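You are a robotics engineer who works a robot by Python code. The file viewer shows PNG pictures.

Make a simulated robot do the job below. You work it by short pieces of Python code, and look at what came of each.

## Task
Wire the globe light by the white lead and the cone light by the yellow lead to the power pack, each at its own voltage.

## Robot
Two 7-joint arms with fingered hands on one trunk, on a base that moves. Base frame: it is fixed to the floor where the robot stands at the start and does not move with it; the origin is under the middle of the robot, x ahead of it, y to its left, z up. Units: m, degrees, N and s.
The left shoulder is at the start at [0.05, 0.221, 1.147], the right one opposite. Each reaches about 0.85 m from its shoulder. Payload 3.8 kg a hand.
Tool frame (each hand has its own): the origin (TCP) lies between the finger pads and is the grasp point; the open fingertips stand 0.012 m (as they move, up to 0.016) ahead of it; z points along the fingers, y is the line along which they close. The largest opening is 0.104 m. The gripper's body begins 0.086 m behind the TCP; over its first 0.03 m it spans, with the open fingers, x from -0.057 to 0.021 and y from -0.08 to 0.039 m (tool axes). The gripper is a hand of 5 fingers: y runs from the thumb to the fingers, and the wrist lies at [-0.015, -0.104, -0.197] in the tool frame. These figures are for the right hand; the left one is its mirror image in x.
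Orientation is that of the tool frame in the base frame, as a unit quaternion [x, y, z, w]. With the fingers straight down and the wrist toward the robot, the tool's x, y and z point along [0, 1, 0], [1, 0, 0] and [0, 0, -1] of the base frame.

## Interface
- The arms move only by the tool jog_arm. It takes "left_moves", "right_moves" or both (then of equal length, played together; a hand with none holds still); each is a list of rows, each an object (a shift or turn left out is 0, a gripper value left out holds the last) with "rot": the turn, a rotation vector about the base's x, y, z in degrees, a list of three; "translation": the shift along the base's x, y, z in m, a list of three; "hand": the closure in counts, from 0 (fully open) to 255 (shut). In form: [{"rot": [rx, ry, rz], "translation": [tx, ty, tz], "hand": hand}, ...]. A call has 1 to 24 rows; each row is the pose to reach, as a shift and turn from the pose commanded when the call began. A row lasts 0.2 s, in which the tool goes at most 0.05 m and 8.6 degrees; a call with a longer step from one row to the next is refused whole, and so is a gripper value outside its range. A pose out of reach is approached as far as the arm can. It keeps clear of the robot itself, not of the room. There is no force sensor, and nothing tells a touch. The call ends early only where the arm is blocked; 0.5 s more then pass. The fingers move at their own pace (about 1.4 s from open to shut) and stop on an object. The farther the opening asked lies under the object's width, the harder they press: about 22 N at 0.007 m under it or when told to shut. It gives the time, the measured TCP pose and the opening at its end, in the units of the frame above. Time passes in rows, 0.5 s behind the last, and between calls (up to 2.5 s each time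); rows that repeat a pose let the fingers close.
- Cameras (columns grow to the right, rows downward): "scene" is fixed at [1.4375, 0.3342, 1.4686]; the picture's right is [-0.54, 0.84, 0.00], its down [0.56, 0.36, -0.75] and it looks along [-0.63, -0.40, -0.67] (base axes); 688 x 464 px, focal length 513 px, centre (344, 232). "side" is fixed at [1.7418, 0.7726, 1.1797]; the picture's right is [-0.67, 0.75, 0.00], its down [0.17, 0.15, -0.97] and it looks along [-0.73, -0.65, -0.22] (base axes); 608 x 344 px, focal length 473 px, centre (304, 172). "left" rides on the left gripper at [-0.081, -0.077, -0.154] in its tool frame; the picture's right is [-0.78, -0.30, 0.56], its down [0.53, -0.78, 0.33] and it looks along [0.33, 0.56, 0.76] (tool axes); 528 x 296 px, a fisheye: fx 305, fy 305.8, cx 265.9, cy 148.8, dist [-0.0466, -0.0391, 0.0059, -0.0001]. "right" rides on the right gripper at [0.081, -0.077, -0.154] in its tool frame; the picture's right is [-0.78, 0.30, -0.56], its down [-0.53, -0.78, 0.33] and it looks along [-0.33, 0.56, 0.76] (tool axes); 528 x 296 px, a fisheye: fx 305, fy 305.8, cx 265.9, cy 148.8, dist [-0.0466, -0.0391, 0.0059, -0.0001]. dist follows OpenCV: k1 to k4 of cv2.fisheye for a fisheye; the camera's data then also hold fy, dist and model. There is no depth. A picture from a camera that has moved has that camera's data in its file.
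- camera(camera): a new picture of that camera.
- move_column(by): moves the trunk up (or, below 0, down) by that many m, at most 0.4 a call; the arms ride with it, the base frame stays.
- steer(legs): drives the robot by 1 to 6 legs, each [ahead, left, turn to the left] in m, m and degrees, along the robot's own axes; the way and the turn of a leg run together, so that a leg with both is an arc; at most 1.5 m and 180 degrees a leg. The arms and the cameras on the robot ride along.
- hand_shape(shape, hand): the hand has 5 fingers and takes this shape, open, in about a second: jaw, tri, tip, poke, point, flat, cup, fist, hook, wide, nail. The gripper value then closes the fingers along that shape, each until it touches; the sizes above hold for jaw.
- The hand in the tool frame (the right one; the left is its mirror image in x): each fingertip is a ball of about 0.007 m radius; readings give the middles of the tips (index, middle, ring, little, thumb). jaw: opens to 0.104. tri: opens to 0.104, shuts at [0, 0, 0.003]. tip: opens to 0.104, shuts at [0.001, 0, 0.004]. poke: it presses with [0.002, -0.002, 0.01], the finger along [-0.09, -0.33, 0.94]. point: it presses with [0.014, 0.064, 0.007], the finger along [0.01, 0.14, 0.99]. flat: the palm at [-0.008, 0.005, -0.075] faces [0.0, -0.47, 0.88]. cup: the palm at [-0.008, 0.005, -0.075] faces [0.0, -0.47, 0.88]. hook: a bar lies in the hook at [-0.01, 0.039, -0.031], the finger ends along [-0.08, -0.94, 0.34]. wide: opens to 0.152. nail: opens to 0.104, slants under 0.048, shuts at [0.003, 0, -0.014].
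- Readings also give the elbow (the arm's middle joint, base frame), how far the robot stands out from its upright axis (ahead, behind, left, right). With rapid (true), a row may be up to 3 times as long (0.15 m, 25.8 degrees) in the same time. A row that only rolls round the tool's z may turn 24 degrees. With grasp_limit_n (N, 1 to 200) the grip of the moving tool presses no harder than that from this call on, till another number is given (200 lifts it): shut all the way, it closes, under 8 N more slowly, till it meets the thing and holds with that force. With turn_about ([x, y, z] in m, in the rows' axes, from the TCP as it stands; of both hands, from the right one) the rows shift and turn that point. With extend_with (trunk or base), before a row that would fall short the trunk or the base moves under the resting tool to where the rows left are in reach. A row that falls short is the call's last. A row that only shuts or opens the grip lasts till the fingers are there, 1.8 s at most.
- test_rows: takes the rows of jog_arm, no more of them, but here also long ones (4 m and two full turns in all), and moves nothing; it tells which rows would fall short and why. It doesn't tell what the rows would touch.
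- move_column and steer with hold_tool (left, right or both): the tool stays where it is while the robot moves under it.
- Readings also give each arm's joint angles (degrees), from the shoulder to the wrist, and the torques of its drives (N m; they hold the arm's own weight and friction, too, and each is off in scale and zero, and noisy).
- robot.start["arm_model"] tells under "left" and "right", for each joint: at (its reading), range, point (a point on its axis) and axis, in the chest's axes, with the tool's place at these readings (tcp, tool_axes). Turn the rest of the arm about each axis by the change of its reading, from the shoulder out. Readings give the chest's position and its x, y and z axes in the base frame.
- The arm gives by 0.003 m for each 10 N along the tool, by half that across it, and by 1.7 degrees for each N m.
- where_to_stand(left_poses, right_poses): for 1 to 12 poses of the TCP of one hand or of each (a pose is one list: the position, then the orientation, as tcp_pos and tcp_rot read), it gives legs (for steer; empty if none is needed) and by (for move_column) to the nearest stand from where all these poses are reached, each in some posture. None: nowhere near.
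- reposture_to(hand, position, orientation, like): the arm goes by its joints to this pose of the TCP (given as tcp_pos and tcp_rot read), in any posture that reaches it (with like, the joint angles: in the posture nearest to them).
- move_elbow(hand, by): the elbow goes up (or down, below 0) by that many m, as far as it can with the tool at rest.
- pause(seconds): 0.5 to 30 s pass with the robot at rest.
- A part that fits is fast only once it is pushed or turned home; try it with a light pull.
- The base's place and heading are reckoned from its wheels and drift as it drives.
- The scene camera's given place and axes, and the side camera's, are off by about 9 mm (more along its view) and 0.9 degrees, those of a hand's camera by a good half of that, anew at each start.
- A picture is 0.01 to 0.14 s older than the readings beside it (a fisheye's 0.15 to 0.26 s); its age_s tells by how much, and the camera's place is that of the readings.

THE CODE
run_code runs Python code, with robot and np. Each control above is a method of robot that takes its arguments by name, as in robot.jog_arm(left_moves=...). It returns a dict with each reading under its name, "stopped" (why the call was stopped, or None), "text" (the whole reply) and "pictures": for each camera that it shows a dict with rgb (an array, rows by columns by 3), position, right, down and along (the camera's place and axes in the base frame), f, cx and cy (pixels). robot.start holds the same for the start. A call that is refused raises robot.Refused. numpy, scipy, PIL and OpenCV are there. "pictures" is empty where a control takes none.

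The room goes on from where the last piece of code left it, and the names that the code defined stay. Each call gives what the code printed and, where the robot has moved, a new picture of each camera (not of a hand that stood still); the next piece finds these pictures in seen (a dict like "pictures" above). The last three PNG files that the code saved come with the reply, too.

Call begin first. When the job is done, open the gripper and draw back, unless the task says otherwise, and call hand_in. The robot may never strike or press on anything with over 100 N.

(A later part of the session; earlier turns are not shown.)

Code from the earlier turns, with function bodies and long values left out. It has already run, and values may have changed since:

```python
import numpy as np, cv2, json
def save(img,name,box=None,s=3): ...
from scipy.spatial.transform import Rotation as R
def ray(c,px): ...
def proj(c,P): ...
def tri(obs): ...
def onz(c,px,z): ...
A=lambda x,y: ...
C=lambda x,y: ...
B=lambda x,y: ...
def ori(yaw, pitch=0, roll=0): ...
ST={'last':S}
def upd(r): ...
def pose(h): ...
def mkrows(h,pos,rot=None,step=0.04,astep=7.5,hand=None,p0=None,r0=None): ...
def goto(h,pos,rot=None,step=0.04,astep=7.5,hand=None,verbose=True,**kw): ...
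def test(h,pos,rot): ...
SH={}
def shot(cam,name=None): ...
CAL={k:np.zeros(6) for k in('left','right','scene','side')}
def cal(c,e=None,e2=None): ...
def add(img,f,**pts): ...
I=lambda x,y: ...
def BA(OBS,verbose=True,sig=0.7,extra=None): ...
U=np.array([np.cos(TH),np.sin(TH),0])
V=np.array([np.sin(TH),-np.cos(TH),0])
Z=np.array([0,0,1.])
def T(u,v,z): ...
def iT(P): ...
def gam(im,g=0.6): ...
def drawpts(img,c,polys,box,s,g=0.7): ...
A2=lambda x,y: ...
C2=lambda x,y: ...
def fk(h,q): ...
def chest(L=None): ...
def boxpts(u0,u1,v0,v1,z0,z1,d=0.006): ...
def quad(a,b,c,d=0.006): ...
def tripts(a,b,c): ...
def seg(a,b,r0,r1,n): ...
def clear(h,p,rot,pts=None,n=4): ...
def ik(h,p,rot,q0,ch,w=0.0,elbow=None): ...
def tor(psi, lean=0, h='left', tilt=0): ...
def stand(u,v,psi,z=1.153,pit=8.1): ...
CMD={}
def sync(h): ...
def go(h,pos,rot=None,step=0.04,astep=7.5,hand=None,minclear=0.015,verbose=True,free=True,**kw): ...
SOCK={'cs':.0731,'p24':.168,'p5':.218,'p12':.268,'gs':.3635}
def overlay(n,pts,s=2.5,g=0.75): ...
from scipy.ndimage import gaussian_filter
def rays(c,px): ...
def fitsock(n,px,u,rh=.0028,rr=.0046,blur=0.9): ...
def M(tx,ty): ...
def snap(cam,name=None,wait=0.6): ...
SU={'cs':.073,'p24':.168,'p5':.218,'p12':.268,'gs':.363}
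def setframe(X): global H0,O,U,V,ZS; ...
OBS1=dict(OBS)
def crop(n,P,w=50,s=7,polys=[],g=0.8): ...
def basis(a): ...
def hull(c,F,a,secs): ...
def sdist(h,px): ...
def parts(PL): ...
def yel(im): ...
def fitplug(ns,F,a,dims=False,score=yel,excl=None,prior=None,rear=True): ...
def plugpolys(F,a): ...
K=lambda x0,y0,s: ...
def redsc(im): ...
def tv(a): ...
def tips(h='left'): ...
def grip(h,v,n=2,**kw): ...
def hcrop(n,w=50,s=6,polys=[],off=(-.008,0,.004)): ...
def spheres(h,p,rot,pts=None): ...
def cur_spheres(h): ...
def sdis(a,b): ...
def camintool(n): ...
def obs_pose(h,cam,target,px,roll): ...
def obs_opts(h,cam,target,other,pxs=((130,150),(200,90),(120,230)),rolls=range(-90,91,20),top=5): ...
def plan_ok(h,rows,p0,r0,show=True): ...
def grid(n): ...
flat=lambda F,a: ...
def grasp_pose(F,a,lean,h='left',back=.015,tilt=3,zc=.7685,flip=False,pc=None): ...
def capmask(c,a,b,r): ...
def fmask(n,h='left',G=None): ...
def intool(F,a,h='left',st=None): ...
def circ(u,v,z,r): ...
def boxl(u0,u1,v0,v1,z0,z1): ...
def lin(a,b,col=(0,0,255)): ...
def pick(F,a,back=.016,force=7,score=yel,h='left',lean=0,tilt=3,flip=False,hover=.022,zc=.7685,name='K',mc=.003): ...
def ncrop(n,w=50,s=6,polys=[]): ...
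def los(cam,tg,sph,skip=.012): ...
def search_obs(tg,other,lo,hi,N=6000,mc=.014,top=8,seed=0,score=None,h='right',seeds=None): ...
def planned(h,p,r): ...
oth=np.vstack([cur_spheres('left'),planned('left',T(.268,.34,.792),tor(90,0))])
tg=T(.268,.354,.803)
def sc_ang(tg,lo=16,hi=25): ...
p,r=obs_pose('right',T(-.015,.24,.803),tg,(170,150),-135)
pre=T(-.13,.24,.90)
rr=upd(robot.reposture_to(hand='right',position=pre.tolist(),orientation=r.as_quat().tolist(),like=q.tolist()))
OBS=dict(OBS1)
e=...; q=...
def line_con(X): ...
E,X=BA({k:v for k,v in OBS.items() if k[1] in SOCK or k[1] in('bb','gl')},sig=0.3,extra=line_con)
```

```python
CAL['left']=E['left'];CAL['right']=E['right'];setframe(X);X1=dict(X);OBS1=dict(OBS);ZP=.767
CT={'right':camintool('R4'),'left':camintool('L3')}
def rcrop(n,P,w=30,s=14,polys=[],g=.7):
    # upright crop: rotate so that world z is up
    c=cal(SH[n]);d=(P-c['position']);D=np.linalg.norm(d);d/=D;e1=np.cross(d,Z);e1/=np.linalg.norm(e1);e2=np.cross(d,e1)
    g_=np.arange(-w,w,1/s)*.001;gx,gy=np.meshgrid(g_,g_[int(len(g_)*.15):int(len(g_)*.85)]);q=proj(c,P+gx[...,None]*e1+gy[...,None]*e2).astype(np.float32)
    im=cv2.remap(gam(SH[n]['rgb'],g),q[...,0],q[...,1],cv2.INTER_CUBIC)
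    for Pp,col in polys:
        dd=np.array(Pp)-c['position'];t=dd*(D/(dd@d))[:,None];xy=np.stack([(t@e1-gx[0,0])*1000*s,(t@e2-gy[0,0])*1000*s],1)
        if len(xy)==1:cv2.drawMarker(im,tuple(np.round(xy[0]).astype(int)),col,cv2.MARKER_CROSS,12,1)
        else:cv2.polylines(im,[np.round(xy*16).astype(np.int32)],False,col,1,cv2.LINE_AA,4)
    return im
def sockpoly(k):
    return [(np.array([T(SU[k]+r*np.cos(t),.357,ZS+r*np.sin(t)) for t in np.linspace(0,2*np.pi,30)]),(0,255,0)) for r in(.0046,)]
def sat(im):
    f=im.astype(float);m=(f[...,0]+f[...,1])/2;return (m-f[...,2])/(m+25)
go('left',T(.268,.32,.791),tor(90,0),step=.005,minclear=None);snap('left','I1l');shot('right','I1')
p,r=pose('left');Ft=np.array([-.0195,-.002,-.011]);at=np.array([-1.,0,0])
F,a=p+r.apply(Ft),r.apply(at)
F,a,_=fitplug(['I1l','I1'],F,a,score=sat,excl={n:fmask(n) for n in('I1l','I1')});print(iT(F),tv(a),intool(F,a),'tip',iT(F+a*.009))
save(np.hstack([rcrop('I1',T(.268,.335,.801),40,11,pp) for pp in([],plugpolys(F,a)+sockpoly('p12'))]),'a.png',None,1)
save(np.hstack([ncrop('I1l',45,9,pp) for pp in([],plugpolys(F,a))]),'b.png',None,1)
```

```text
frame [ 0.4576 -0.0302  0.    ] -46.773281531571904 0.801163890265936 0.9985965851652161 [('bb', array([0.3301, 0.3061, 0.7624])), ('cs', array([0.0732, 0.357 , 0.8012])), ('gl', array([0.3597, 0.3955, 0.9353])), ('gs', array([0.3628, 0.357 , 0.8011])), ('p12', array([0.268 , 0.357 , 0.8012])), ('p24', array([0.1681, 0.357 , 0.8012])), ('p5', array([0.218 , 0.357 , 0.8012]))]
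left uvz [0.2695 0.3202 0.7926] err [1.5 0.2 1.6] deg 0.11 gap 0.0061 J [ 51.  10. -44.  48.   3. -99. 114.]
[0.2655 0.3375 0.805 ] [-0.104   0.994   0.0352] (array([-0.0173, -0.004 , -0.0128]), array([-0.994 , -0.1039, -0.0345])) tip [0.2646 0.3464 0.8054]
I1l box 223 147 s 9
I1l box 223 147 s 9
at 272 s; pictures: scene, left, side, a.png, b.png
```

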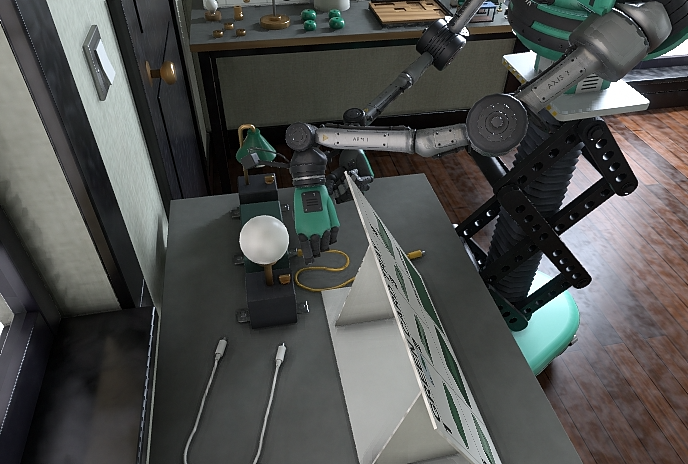

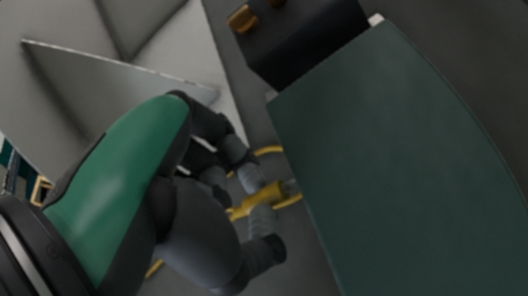

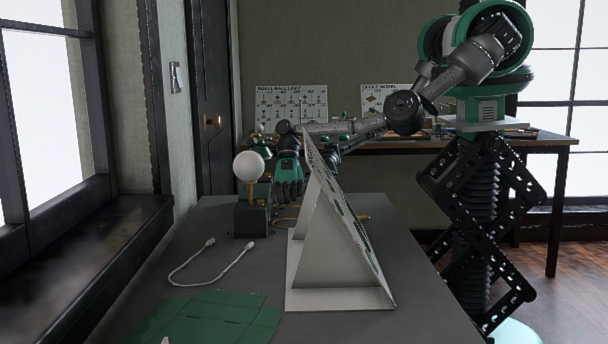

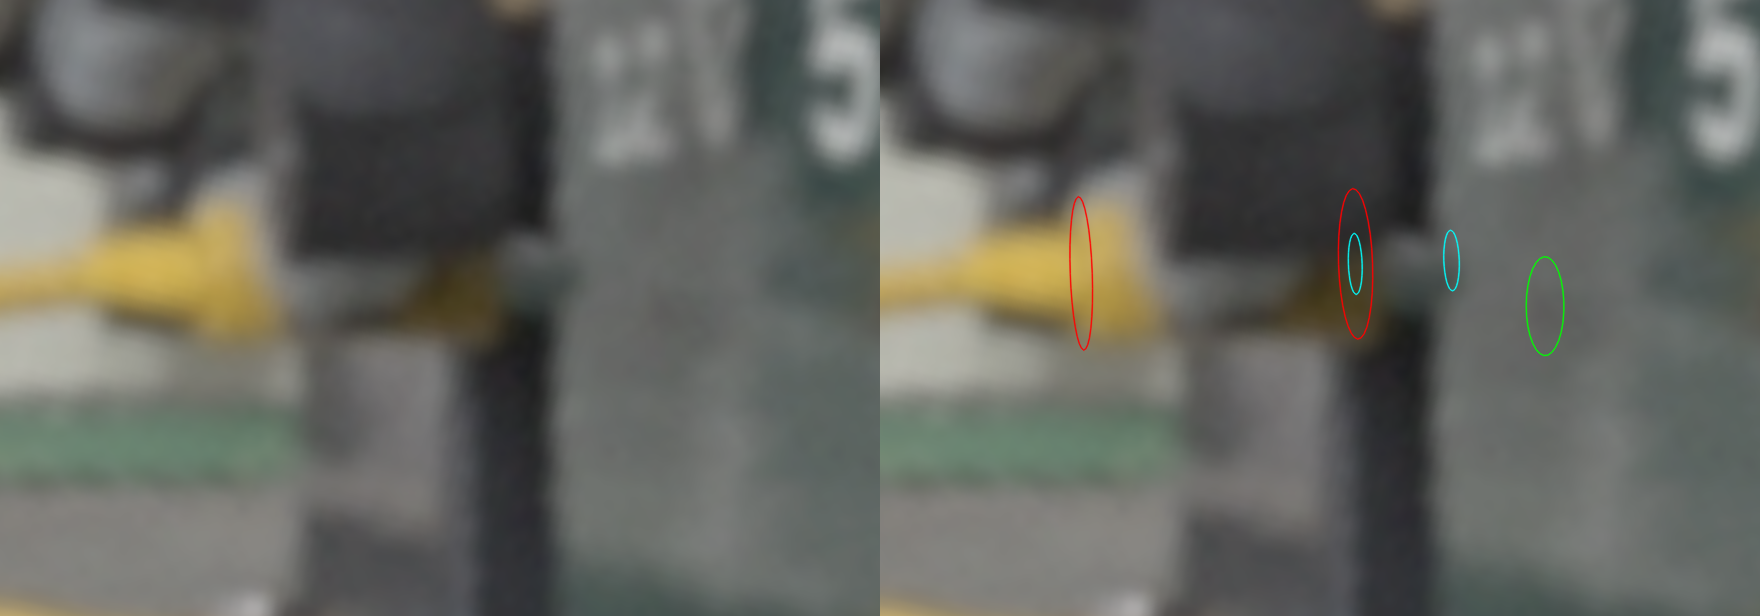

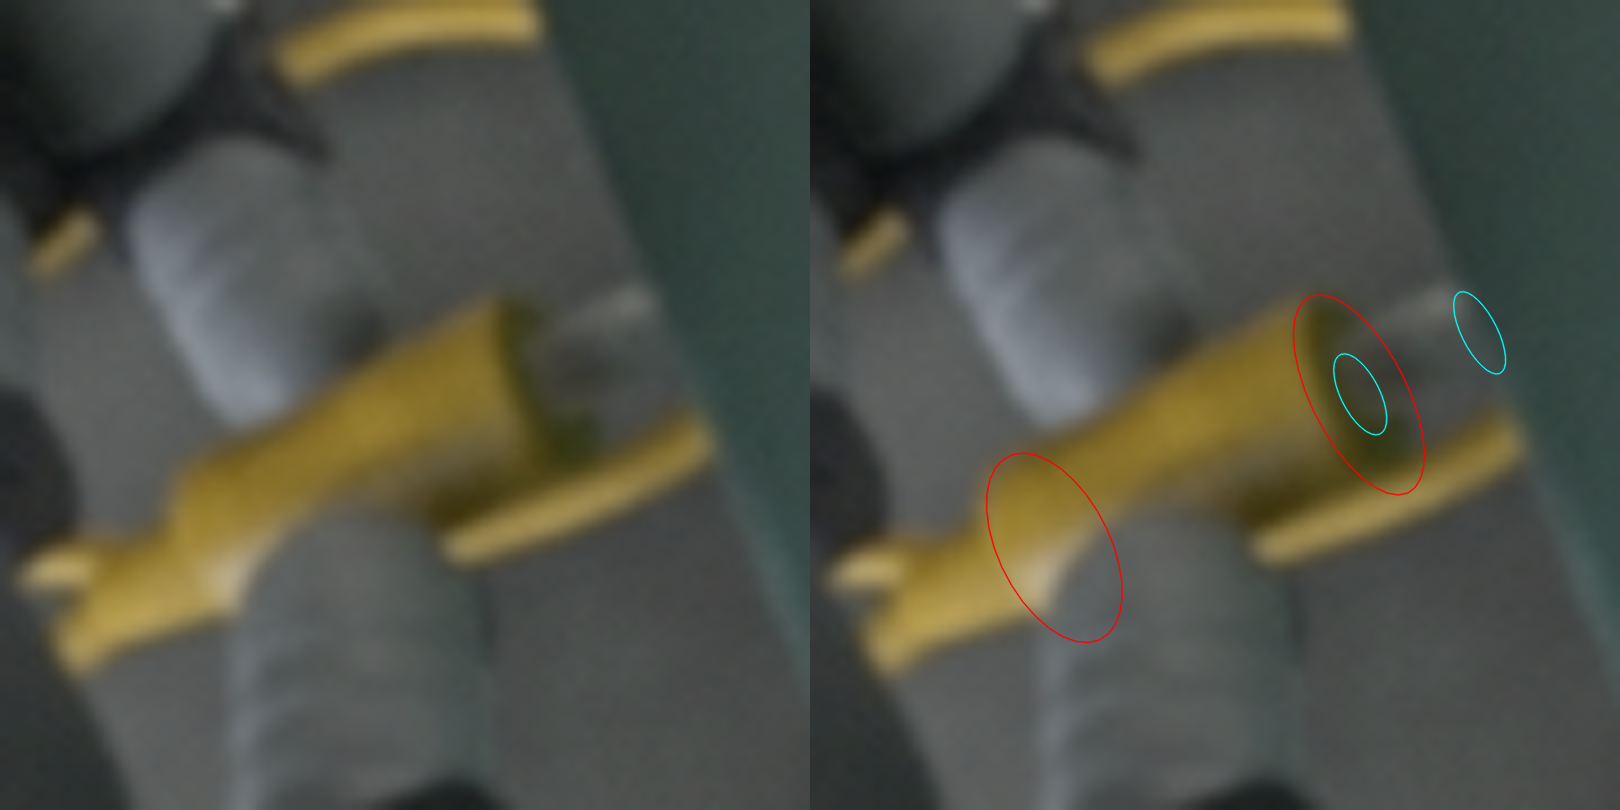

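```python
def avgCT(h):
    ns=[n for n in SH if SH[n]['cam']==h];L_=[camintool(n) for n in ns];P=np.array([l[0] for l in L_]);Rr=R.concatenate([l[1] for l in L_]);m=Rr.mean()
    print(h,len(ns),P.mean(0),P.std(0)*1000,np.degrees((Rr*m.inv()).as_rotvec().std(0)));return P.mean(0),m
CT={h:avgCT(h) for h in('left','right')}
def virt(n,ref,new):
    # picture n of a hand camera, as if taken at the pose of picture ref (held things are fixed in it)
    c=dict(SH[ref]);c['rgb']=SH[n]['rgb'];SH[new]=c
virt('C2','I1l','V1')
lvl=lambda F,a:np.array([(a[2]-0.01)*60])
F1,a1,_=fitplug(['V1','I1'],F,a,score=sat,excl={n:fmask(n) for n in('V1','I1')},prior=lvl);print(iT(F1),tv(a1),intool(F1,a1),'tip',iT(F1+a1*.009))
save(rcrop('I1',T(.268,.335,.801),40,11,plugpolys(F1,a1)+sockpoly('p12')),'a.png',None,1)
save(np.hstack([ncrop(n,45,9,plugpolys(F1,a1)) for n in('V1','I1l')]),'b.png',None,1)
for k,px in(('cs',0),('p24',0)):
    pp=proj(cal(SH['I1']),T(SU[k],.357,ZS));print(k,fitsock('I1',pp,SU[k])[0]-pp)
print(iT(CMD['left'][0]))
```

```text
left 48 [-0.079 -0.076 -0.154] [1.0563 0.8175 0.7163] [0.0893 0.0873 0.0792]
right 42 [ 0.082  -0.0697 -0.1456] [0.8067 0.7866 0.8267] [0.092  0.079  0.0629]
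[0.2674 0.3372 0.8046] [-0.0084  0.9999  0.0097] (array([-0.0171, -0.0022, -0.0124]), array([-0.9999, -0.0083, -0.0087])) tip [0.2673 0.3462 0.8047]
V1 box 223 147 s 9
I1l box 223 147 s 9
cs [ 1.0342 -2.572 ]
p24 [ 0.4025 -1.8307]
[0.2684 0.3201 0.7915]
at 272 s; pictures: a.png, b.png
```

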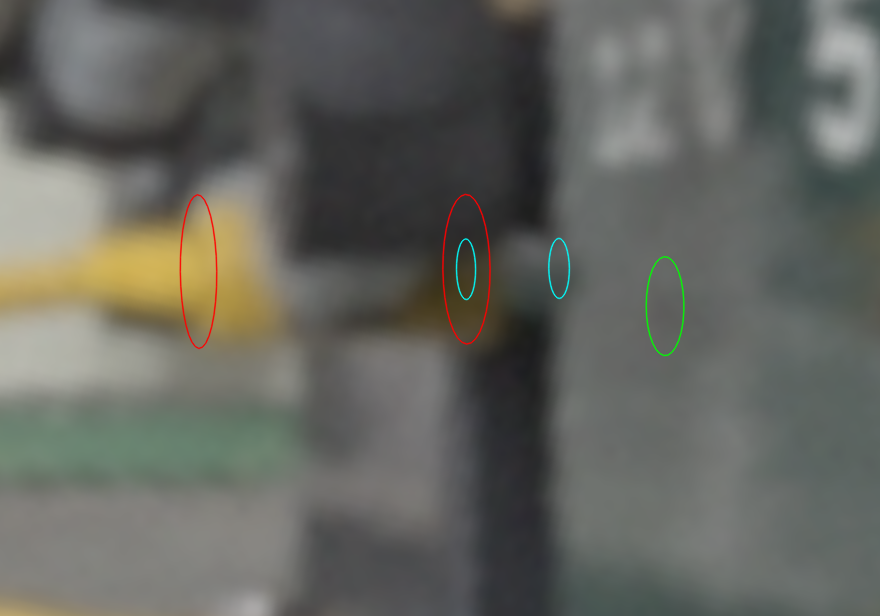

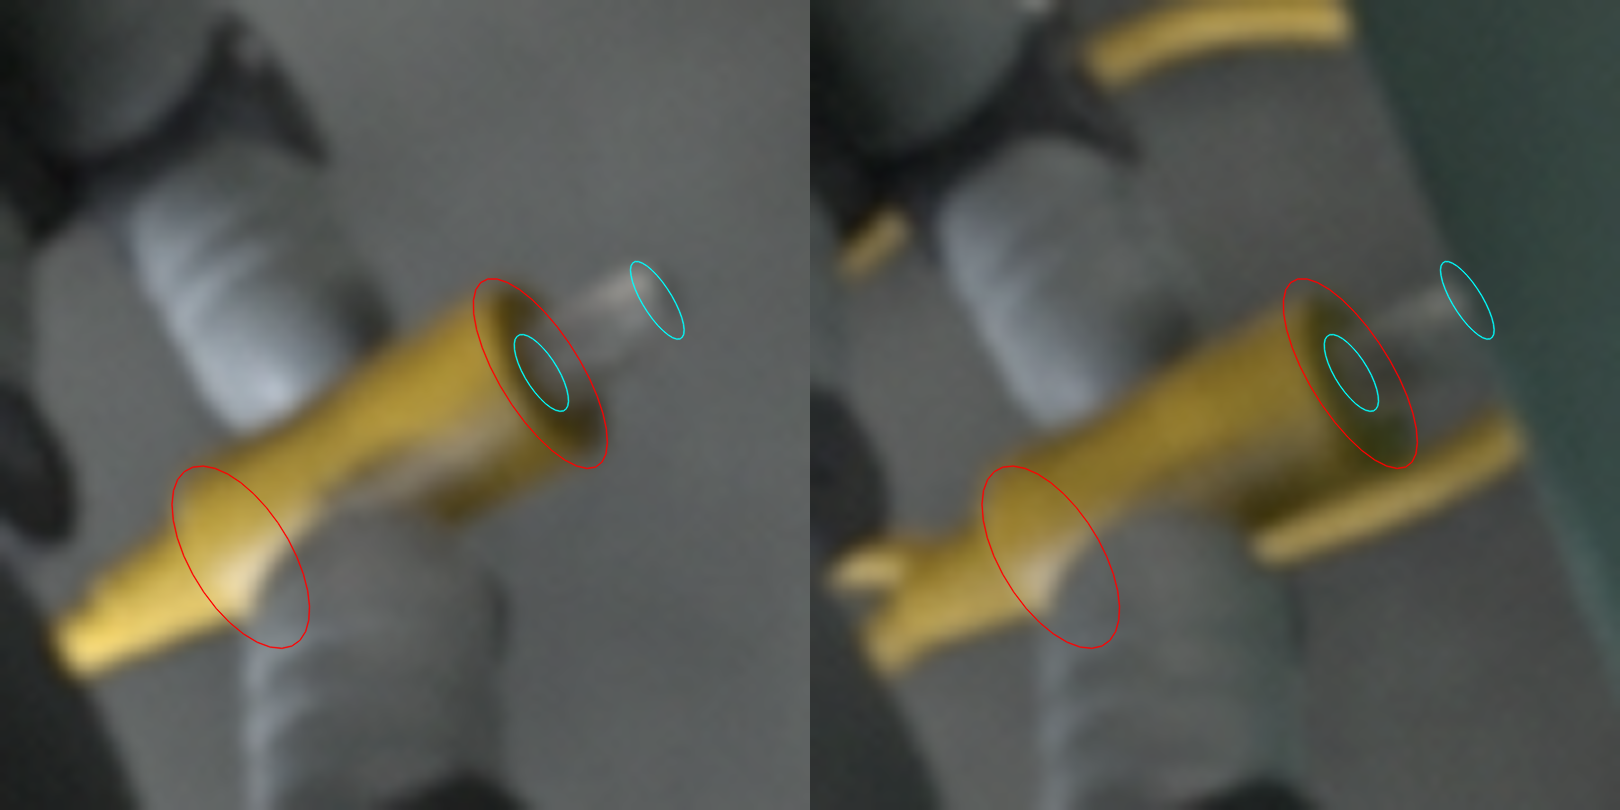

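```python
def nudge(du=0,dv=0,dz=0,dpsi=0,dlean=0,h='left',step=.003,rep=0,**kw):
    p0,r0=CMD[h];d=(du*U+dv*V+dz*Z)*.001;rot=R.from_rotvec(Z*np.radians(dpsi))*R.from_rotvec(-U*np.radians(dlean))*r0
    return go(h,p0+d,rot,step=step,astep=2,minclear=None,free=False,**kw)
nudge(1.5,0,-4.5,2);snap('left','I2l');shot('right','I2')
def edgepts(n,A_,B_,sc=None,w=5,N=25):
    c=cal(SH[n]);im=cv2.GaussianBlur(SH[n]['rgb'].astype(np.float32),(0,0),.6);out=[]
    for t in np.linspace(0,1,N):
        P=A_+(B_-A_)*t;q=proj(c,P);d=proj(c,P+(B_-A_)*.01)-q;d/=np.linalg.norm(d);nr=np.array([-d[1],d[0]]);s=np.arange(-w,w+.01,.1)
        if not(8<q[0]<520 and 8<q[1]<288):continue
        pr=np.stack([cv2.remap(im,(q[0]+s*nr[0]+k*d[0]).astype(np.float32)[None],(q[1]+s*nr[1]+k*d[1]).astype(np.float32)[None],cv2.INTER_CUBIC)[0] for k in(-1,0,1)]).mean(0)
        y=sc(pr) if sc else pr[:,1]-pr[:,0];y=gaussian_filter(y,5);g=np.abs(np.gradient(y));i=g[5:-5].argmax()+5;out.append(q+s[i]*nr)
    return np.array(out)
for n in('L4','L5','L6','L7','C3','I1l','I2l'):
    c=cal(SH[n]);e=edgepts(n,T(.298,.366,.836),T(.298,.41,.836));P=np.array([iT(onz(c,q,.836)) for q in e]);f=edgepts(n,T(.225,.357,.836),T(.29,.357,.836));Q=np.array([iT(onz(c,q,.836)) for q in f])
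    print(n,'cam',iT(c['position']),'edge u',np.round(np.median(P[:,0])*1000,1),np.round(P[:,0].std()*1000,1),'front v',np.round(np.median(Q[:,1])*1000,1))
save(rcrop('I2',T(.268,.335,.801),40,11,sockpoly('p12')),'a.png',None,1)
save(drawpts(SH['I2l']['rgb'],cal(SH['I2l']),boxl(.138,.298,.357,.437,.761,.836)+plugpolys(T(.268,.3372,ZS),V),(180,0,528,296),3.5),'b.png',None,1)
```

```text
left uvz [0.268  0.3193 0.7874] err [-1.9 -0.8  0.4] deg 0.24 gap 0.0061 J [ 51.   8. -43.  45.   2. -99. 115.]
L4 cam [0.1457 0.2742 0.967 ] edge u 295.0 0.7 front v 358.3
L5 cam [0.1845 0.2049 0.9874] edge u 295.6 0.5 front v 359.9
L6 cam [0.1786 0.2148 1.0033] edge u 295.1 0.6 front v 358.3
L7 cam [0.0596 0.2349 1.0145] edge u 295.1 1.5 front v 359.3
C3 cam [0.1913 0.3803 0.9448] edge u 296.9 0.2 front v 358.2
I1l cam [0.1923 0.399  0.9456] edge u 296.8 0.4 front v 357.6
I2l cam [0.1951 0.4026 0.941 ] edge u 296.7 0.3 front v 359.0
at 276 s; pictures: scene, left, side, a.png, b.png
```

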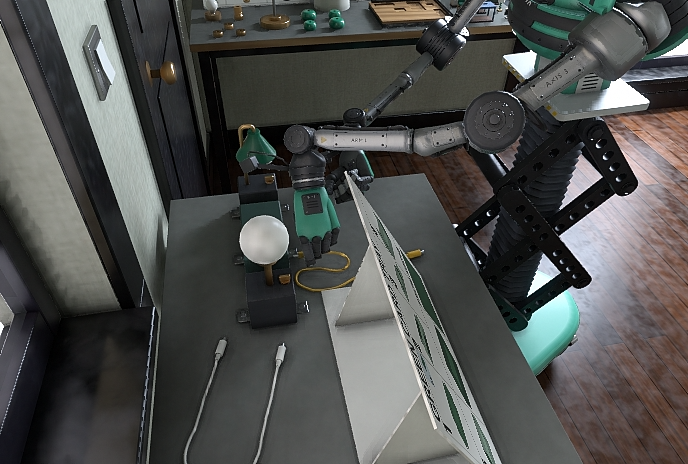

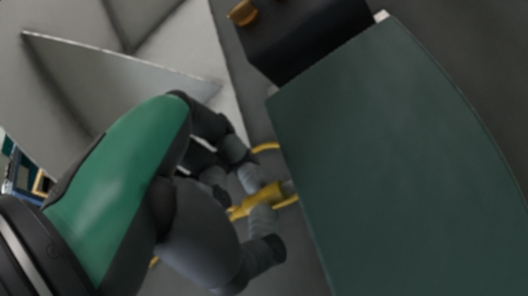

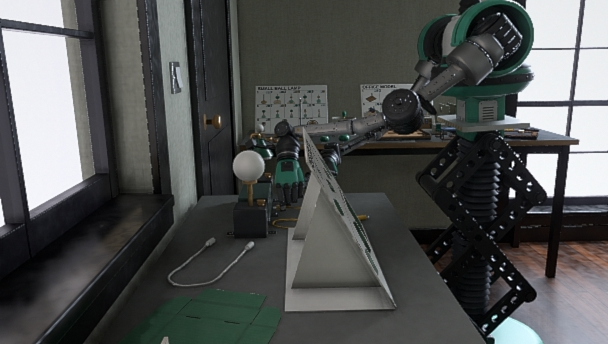

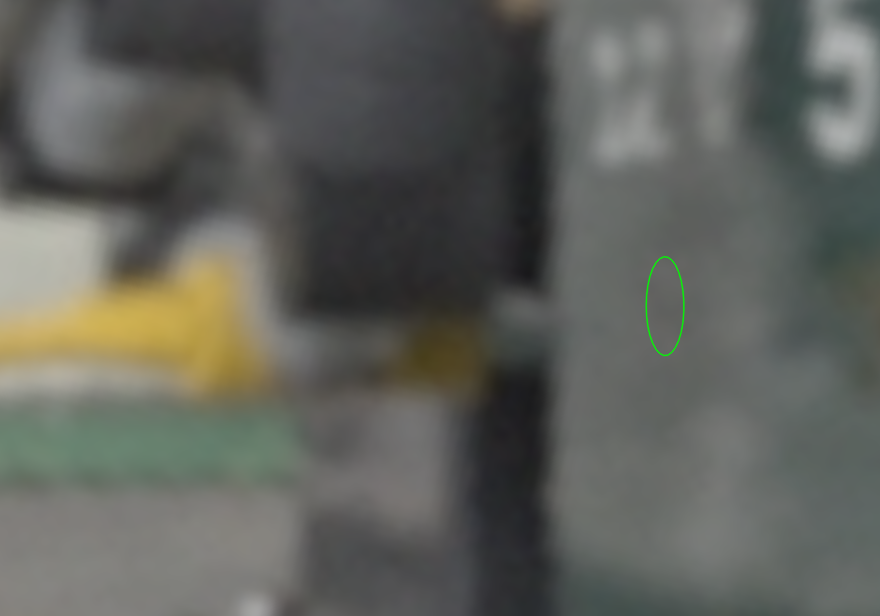

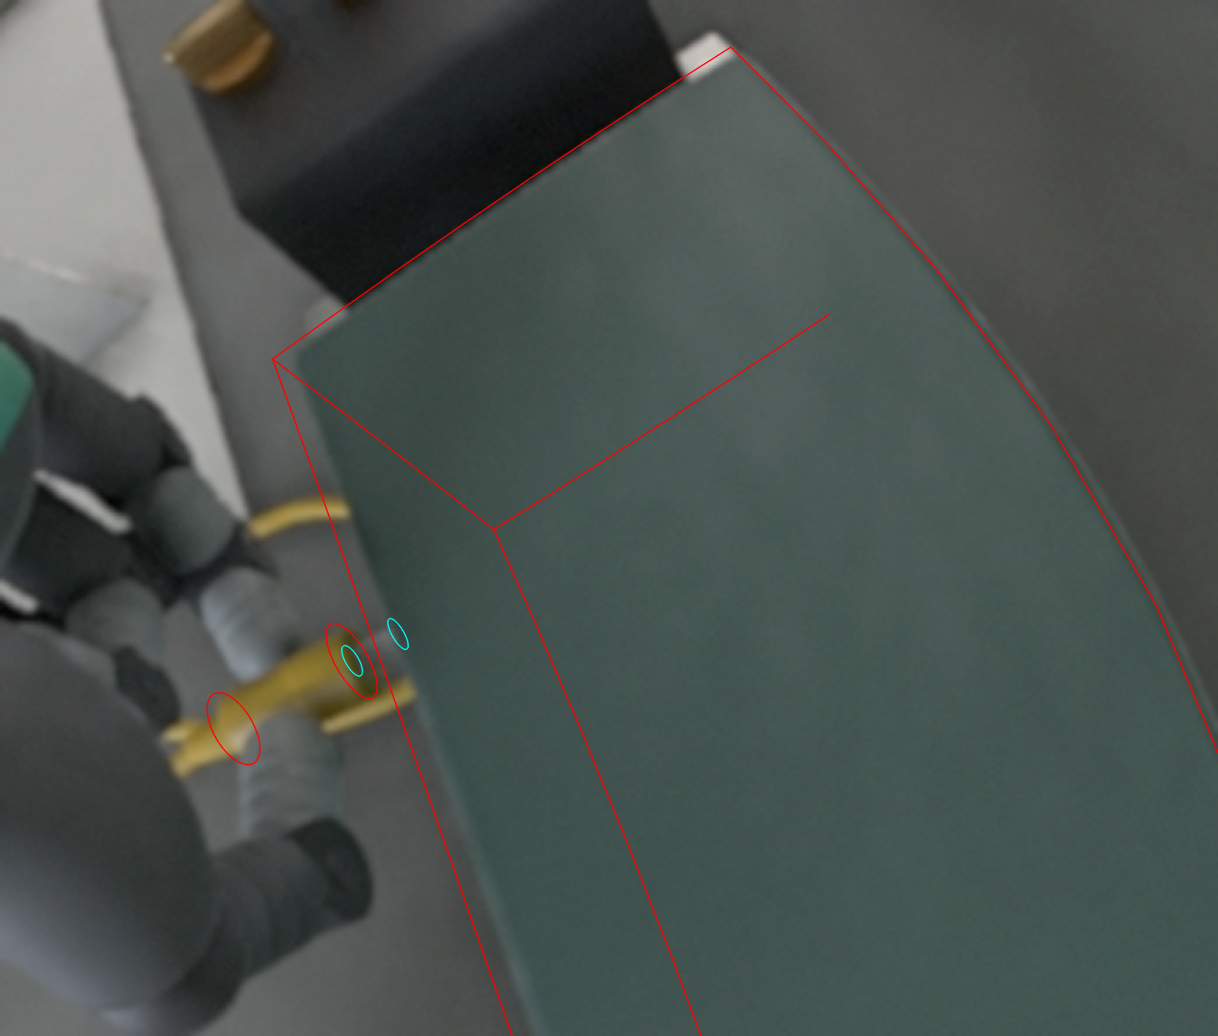

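```python
def look(tag,k='p12'):
    snap('left',tag+'l');shot('right',tag);L=ST['last']
    print(tag,'cmd',iT(CMD['left'][0]),'meas',iT(L['left_tcp_pos']),'gap',L['left_finger_gap'],tips()[0].ravel())
    a_=rcrop(tag,T(SU[k],.343,.801),32,9,sockpoly(k));b_=drawpts(SH[tag+'l']['rgb'],cal(SH[tag+'l']),[],(222,160,318,230),6,.7)
    a_=cv2.resize(a_,(576,404));return np.vstack([a_,b_])
nudge(.8,8,.5,verbose=False);ims=[look('J0')]
nudge(0,3.5,0,verbose=False);ims.append(look('J1'))
nudge(0,2.5,0,verbose=False);ims.append(look('J2'))
save(np.hstack(ims),'a.png',None,1)
```

```text
J0 cmd [0.2707 0.3281 0.7875] meas [0.2694 0.3278 0.7883] gap 0.0061 [-0.0032  0.0085 -0.0124 -0.0025 -0.0131 -0.0157]
J1 cmd [0.2707 0.3316 0.7875] meas [0.2694 0.3305 0.7885] gap 0.0047 [-0.0032  0.0085 -0.0124 -0.0032 -0.0135 -0.0146]
J2 cmd [0.2707 0.3341 0.7875] meas [0.2703 0.3323 0.7861] gap 0.0046 [-0.0032  0.0085 -0.0124 -0.0017 -0.0134 -0.0153]
at 281 s; pictures: scene, left, side, a.png
```

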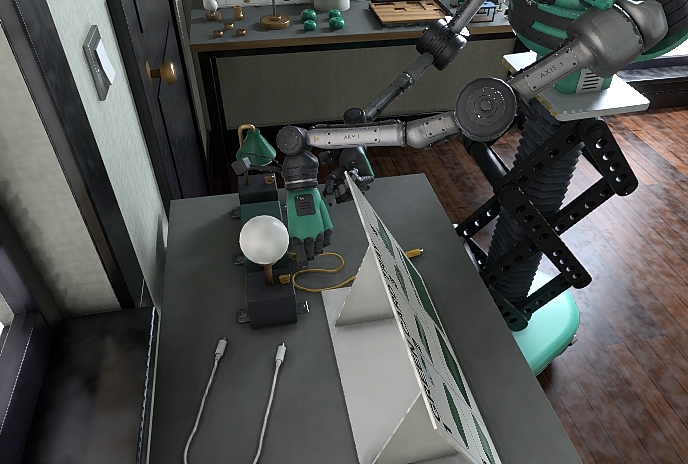

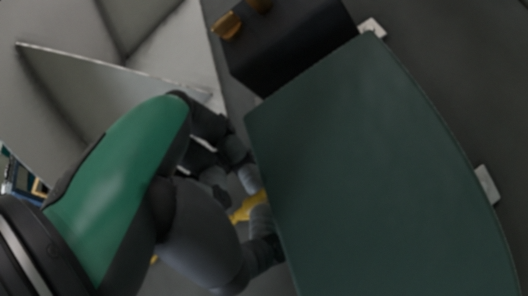

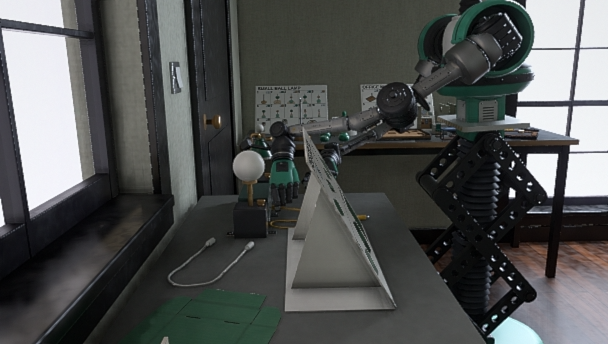

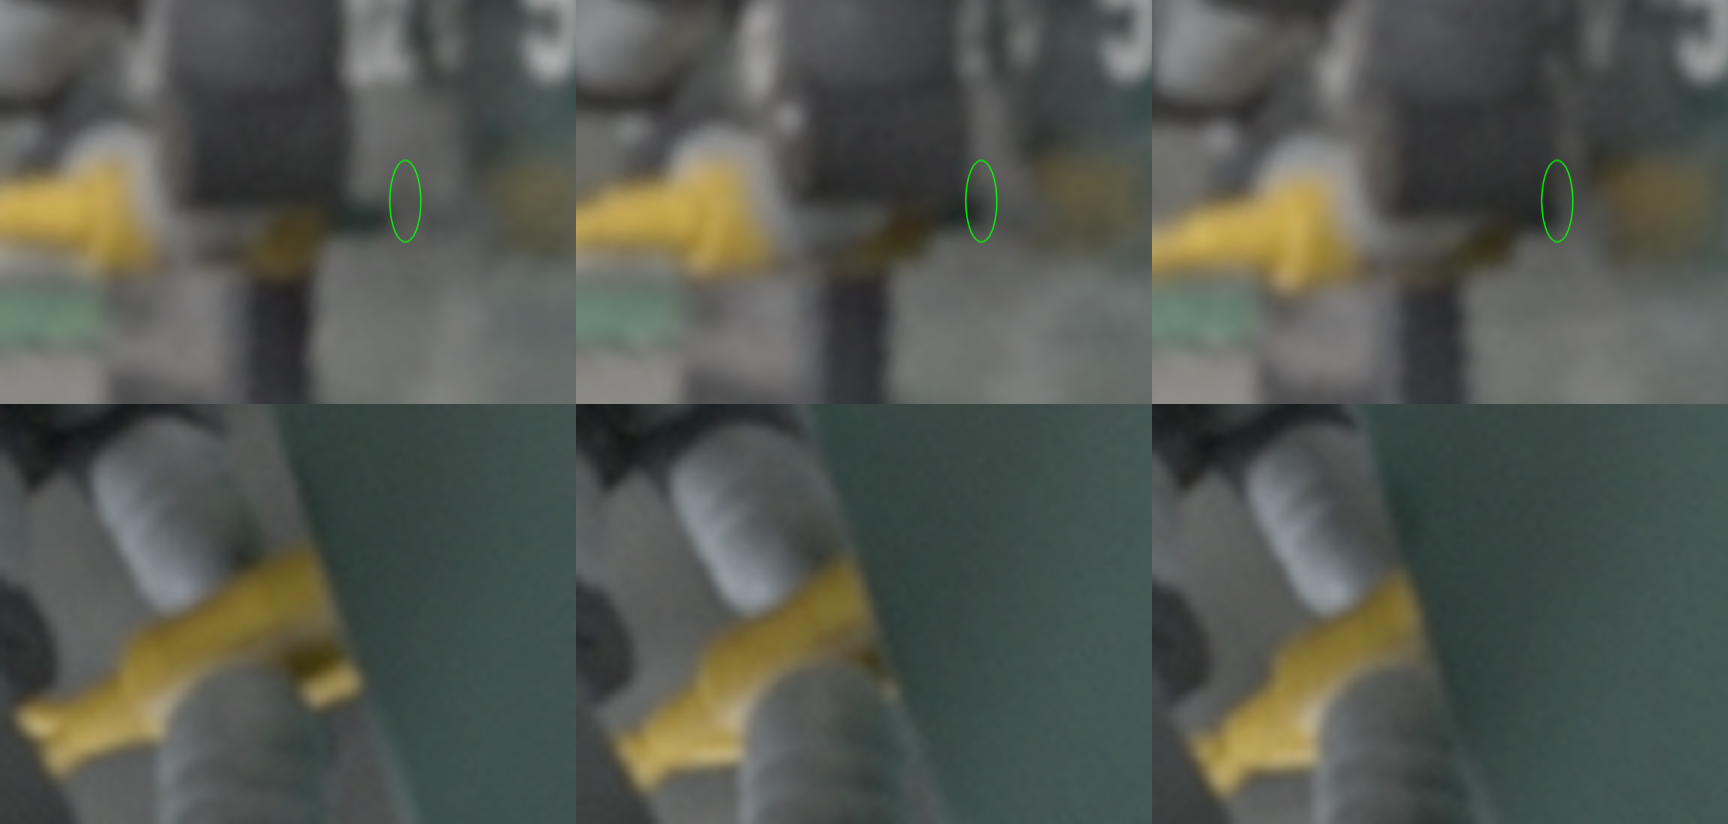

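```python
nudge(0,2,1,verbose=False);ims=[look('J3')]
nudge(0,2,0,verbose=False);ims.append(look('J4'))
nudge(0,2,0,verbose=False);ims.append(look('J5'))
save(np.hstack(ims),'a.png',None,1)
```

```text
J3 cmd [0.2707 0.3361 0.7885] meas [0.2703 0.3343 0.7878] gap 0.005 [-0.0032  0.0085 -0.0124 -0.0017 -0.0134 -0.0153]
J4 cmd [0.2707 0.3381 0.7885] meas [0.27   0.3369 0.7885] gap 0.005 [-0.0032  0.0085 -0.0124 -0.0028 -0.0127 -0.0166]
J5 cmd [0.2707 0.3401 0.7885] meas [0.2696 0.3387 0.788 ] gap 0.0056 [-0.0032  0.0085 -0.0124 -0.0028 -0.0127 -0.0166]
at 285 s; pictures: scene, left, side, a.png
```

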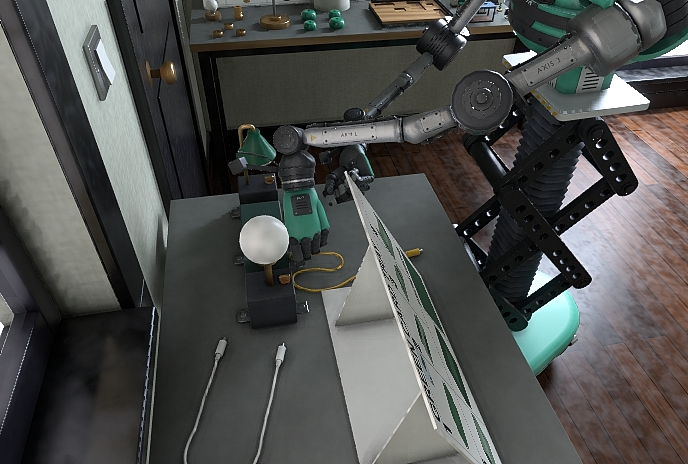

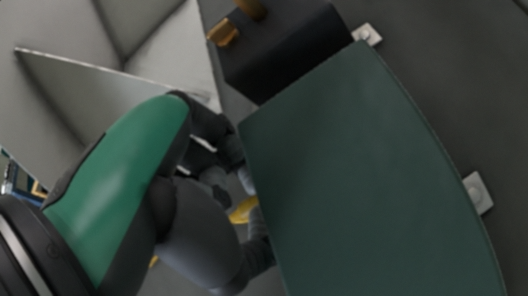

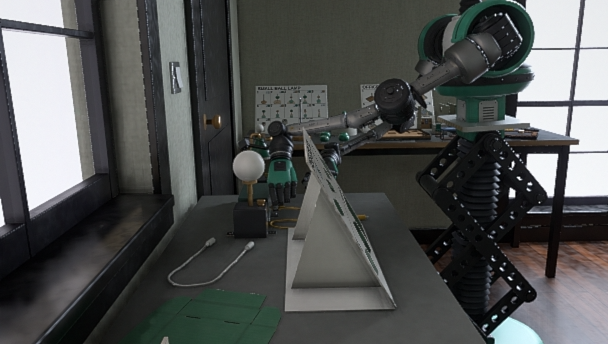

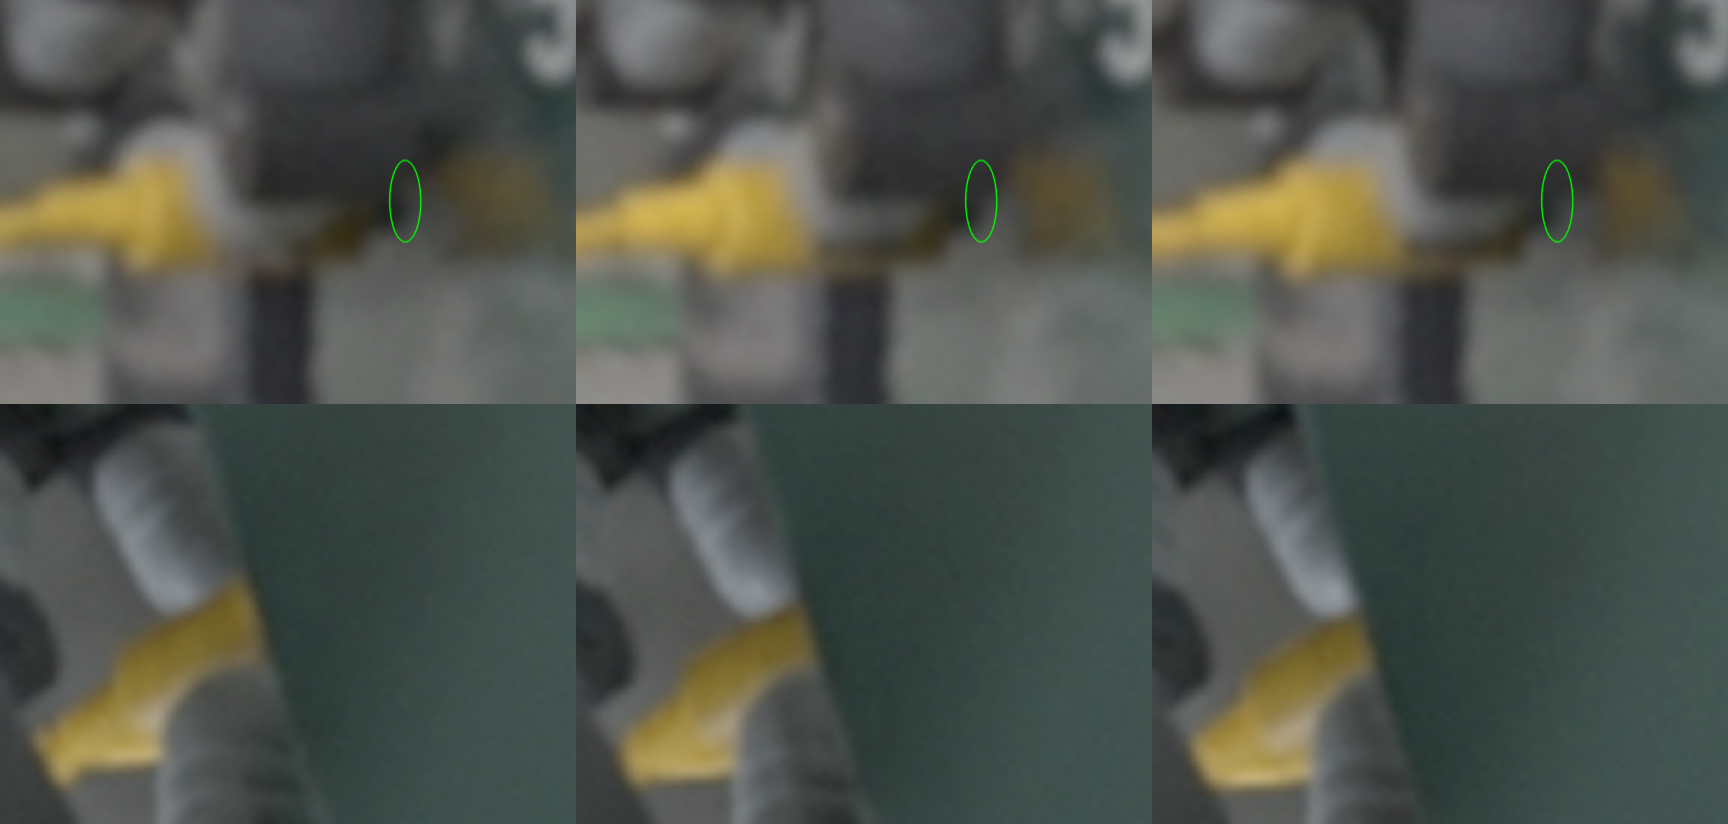

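```python
nudge(0,-1,0,verbose=False)
oth=cur_spheres('left');tg=T(.268,.345,.799)
sd_=([35,15,-55,70,-60,30,-60],[35,15,-55,70,-20,30,50],[10,0,-40,80,-60,-30,60])
print('behind');ob=search_obs(tg,oth,(.12,.05,.785),(.32,.27,.87),N=20000,top=8,mc=.012,seeds=sd_)
print('graze');og=search_obs(tg,oth,(-.08,.29,.785),(.2,.34,.85),N=20000,top=8,mc=.012,seeds=sd_)
```

```text
behind
879 cands
0 0.153 cam [0.1641 0.2423 0.8429] px [83. 87.] roll -157 cl 0.013 [ 44. -18. -70.  35. -68.  12. -62.] tcp [0.3448 0.2526 0.837 ]
1 0.153 cam [0.1562 0.2417 0.8169] px [93. 80.] roll -154 cl 0.017 [  47.  -21.  -88.   22.   20.   24. -133.] tcp [0.3349 0.2513 0.8444]
2 0.172 cam [0.2363 0.1775 0.818 ] px [38. 29.] roll -10 cl 0.026 [ 36. -21. -71.  30.  95.  79. -85.] tcp [0.1142 0.3026 0.8653]
3 0.175 cam [0.1805 0.1944 0.8153] px [35. 43.] roll -98 cl 0.013 [  25.  -17.  -46.   49.   -6.   33. -107.] tcp [0.2843 0.262  0.9474]
4 0.177 cam [0.1298 0.2351 0.8107] px [ 38. 104.] roll -145 cl 0.018 [ 34.  -8. -59.  46. -57.  33. -81.] tcp [0.3048 0.2059 0.8467]
5 0.182 cam [0.1284 0.2288 0.8123] px [64. 26.] roll -140 cl 0.021 [  30.   -9.  -53.   46.  -40.   39. -105.] tcp [0.2936 0.2038 0.8821]
6 0.184 cam [0.1324 0.2312 0.8508] px [49. 33.] roll -126 cl 0.017 [ 37.  -2. -62.  60. -48.  26. -65.] tcp [0.2995 0.228  0.9205]
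7 0.192 cam [0.2122 0.1654 0.8397] px [50. 50.] roll -87 cl 0.016 [  30.  -18.  -59.   52. -116.  -32.   27.] tcp [0.2713 0.2891 0.958 ]
graze
13 cands
0 0.283 cam [-0.0109  0.3013  0.7858] px [217.  75.] roll -148 cl 0.015 [ 37.  -1. -40.  36. -44.  57. -89.] tcp [0.1486 0.2936 0.8713]
1 0.31 cam [-0.0402  0.3187  0.7864] px [122. 130.] roll -135 cl 0.034 [ 53.  -3. -61.  11. -38.  83. -81.] tcp [0.116  0.2571 0.8542]
2 0.324 cam [-0.0548  0.3192  0.7853] px [241.  95.] roll -162 cl 0.025 [ 40.  -0. -40.  27. -43.  62. -99.] tcp [0.1111 0.3033 0.8561]
at 285 s; pictures: scene, side
```

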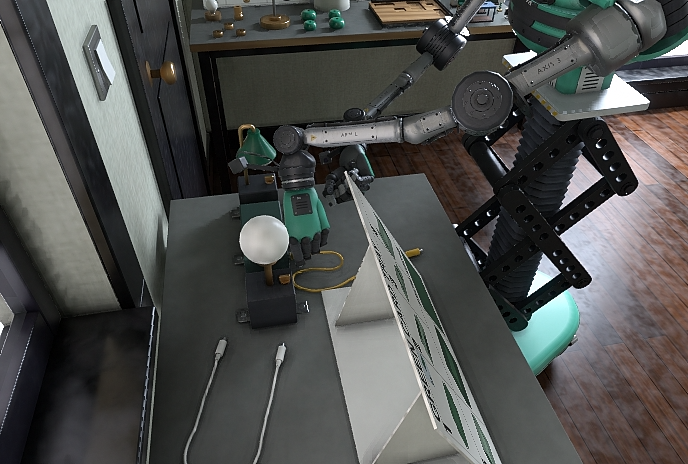

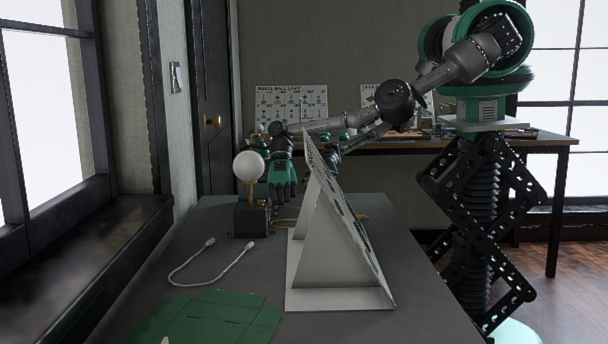

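```python
best=[]
for cam in((-.025,.305,.792),(-.02,.30,.795)):
  for ro in(-125,-135,-145,-155):
    for px in((170,110),(130,130),(200,90),(130,90)):
        p,r=obs_pose('right',T(*cam),tg,px,ro);q,e,pts=ik('right',p,r,np.array(ST['last']['right_joint angles']),chest())
        if e<.5:best.append((min(clear('right',p,r,pts,1)[0][0],sdis(spheres('right',p,r,pts),oth)),cam,ro,px,np.round(q),p,r))
best.sort(key=lambda b:-b[0])
for b in best[:4]:print(b[:5])
go('right',*best[0][5:],step=.02);snap('right','J6')
for k in('cs','p24'):
    pp=proj(cal(SH['J6']),T(SU[k],.357,ZS));print(k,fitsock('J6',pp,SU[k])[0]-pp)
save(overlay('J6',[]),'a.png',None,1)
save(rcrop('J6',T(.268,.345,.801),45,14,sockpoly('p12')+sockpoly('p24')+sockpoly('p5'),g=.55),'b.png',None,1)
```

```text
(0.033, (-0.025, 0.305, 0.792), -135, (130, 130), array([ 43.,   5., -50.,  36., -52.,  70., -70.]))
(0.032, (-0.025, 0.305, 0.792), -125, (170, 110), array([ 43.,   3., -45.,  36., -51.,  65., -58.]))
(0.032, (-0.025, 0.305, 0.792), -125, (130, 130), array([ 46.,   3., -51.,  33., -48.,  73., -62.]))
(0.032, (-0.025, 0.305, 0.792), -135, (170, 110), array([ 40.,   4., -45.,  39., -51.,  63., -68.]))
right uvz [0.1372 0.2571 0.8561] err [ 0.3  0.9 -0.7] deg 0.38 gap 0.0002 J [ 42.   4. -48.  36. -54.  70. -70.]
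cs [0.4442 3.0153]
p24 [-2.1849  2.3189]
at 287 s; pictures: scene, right, side, a.png, b.png
```

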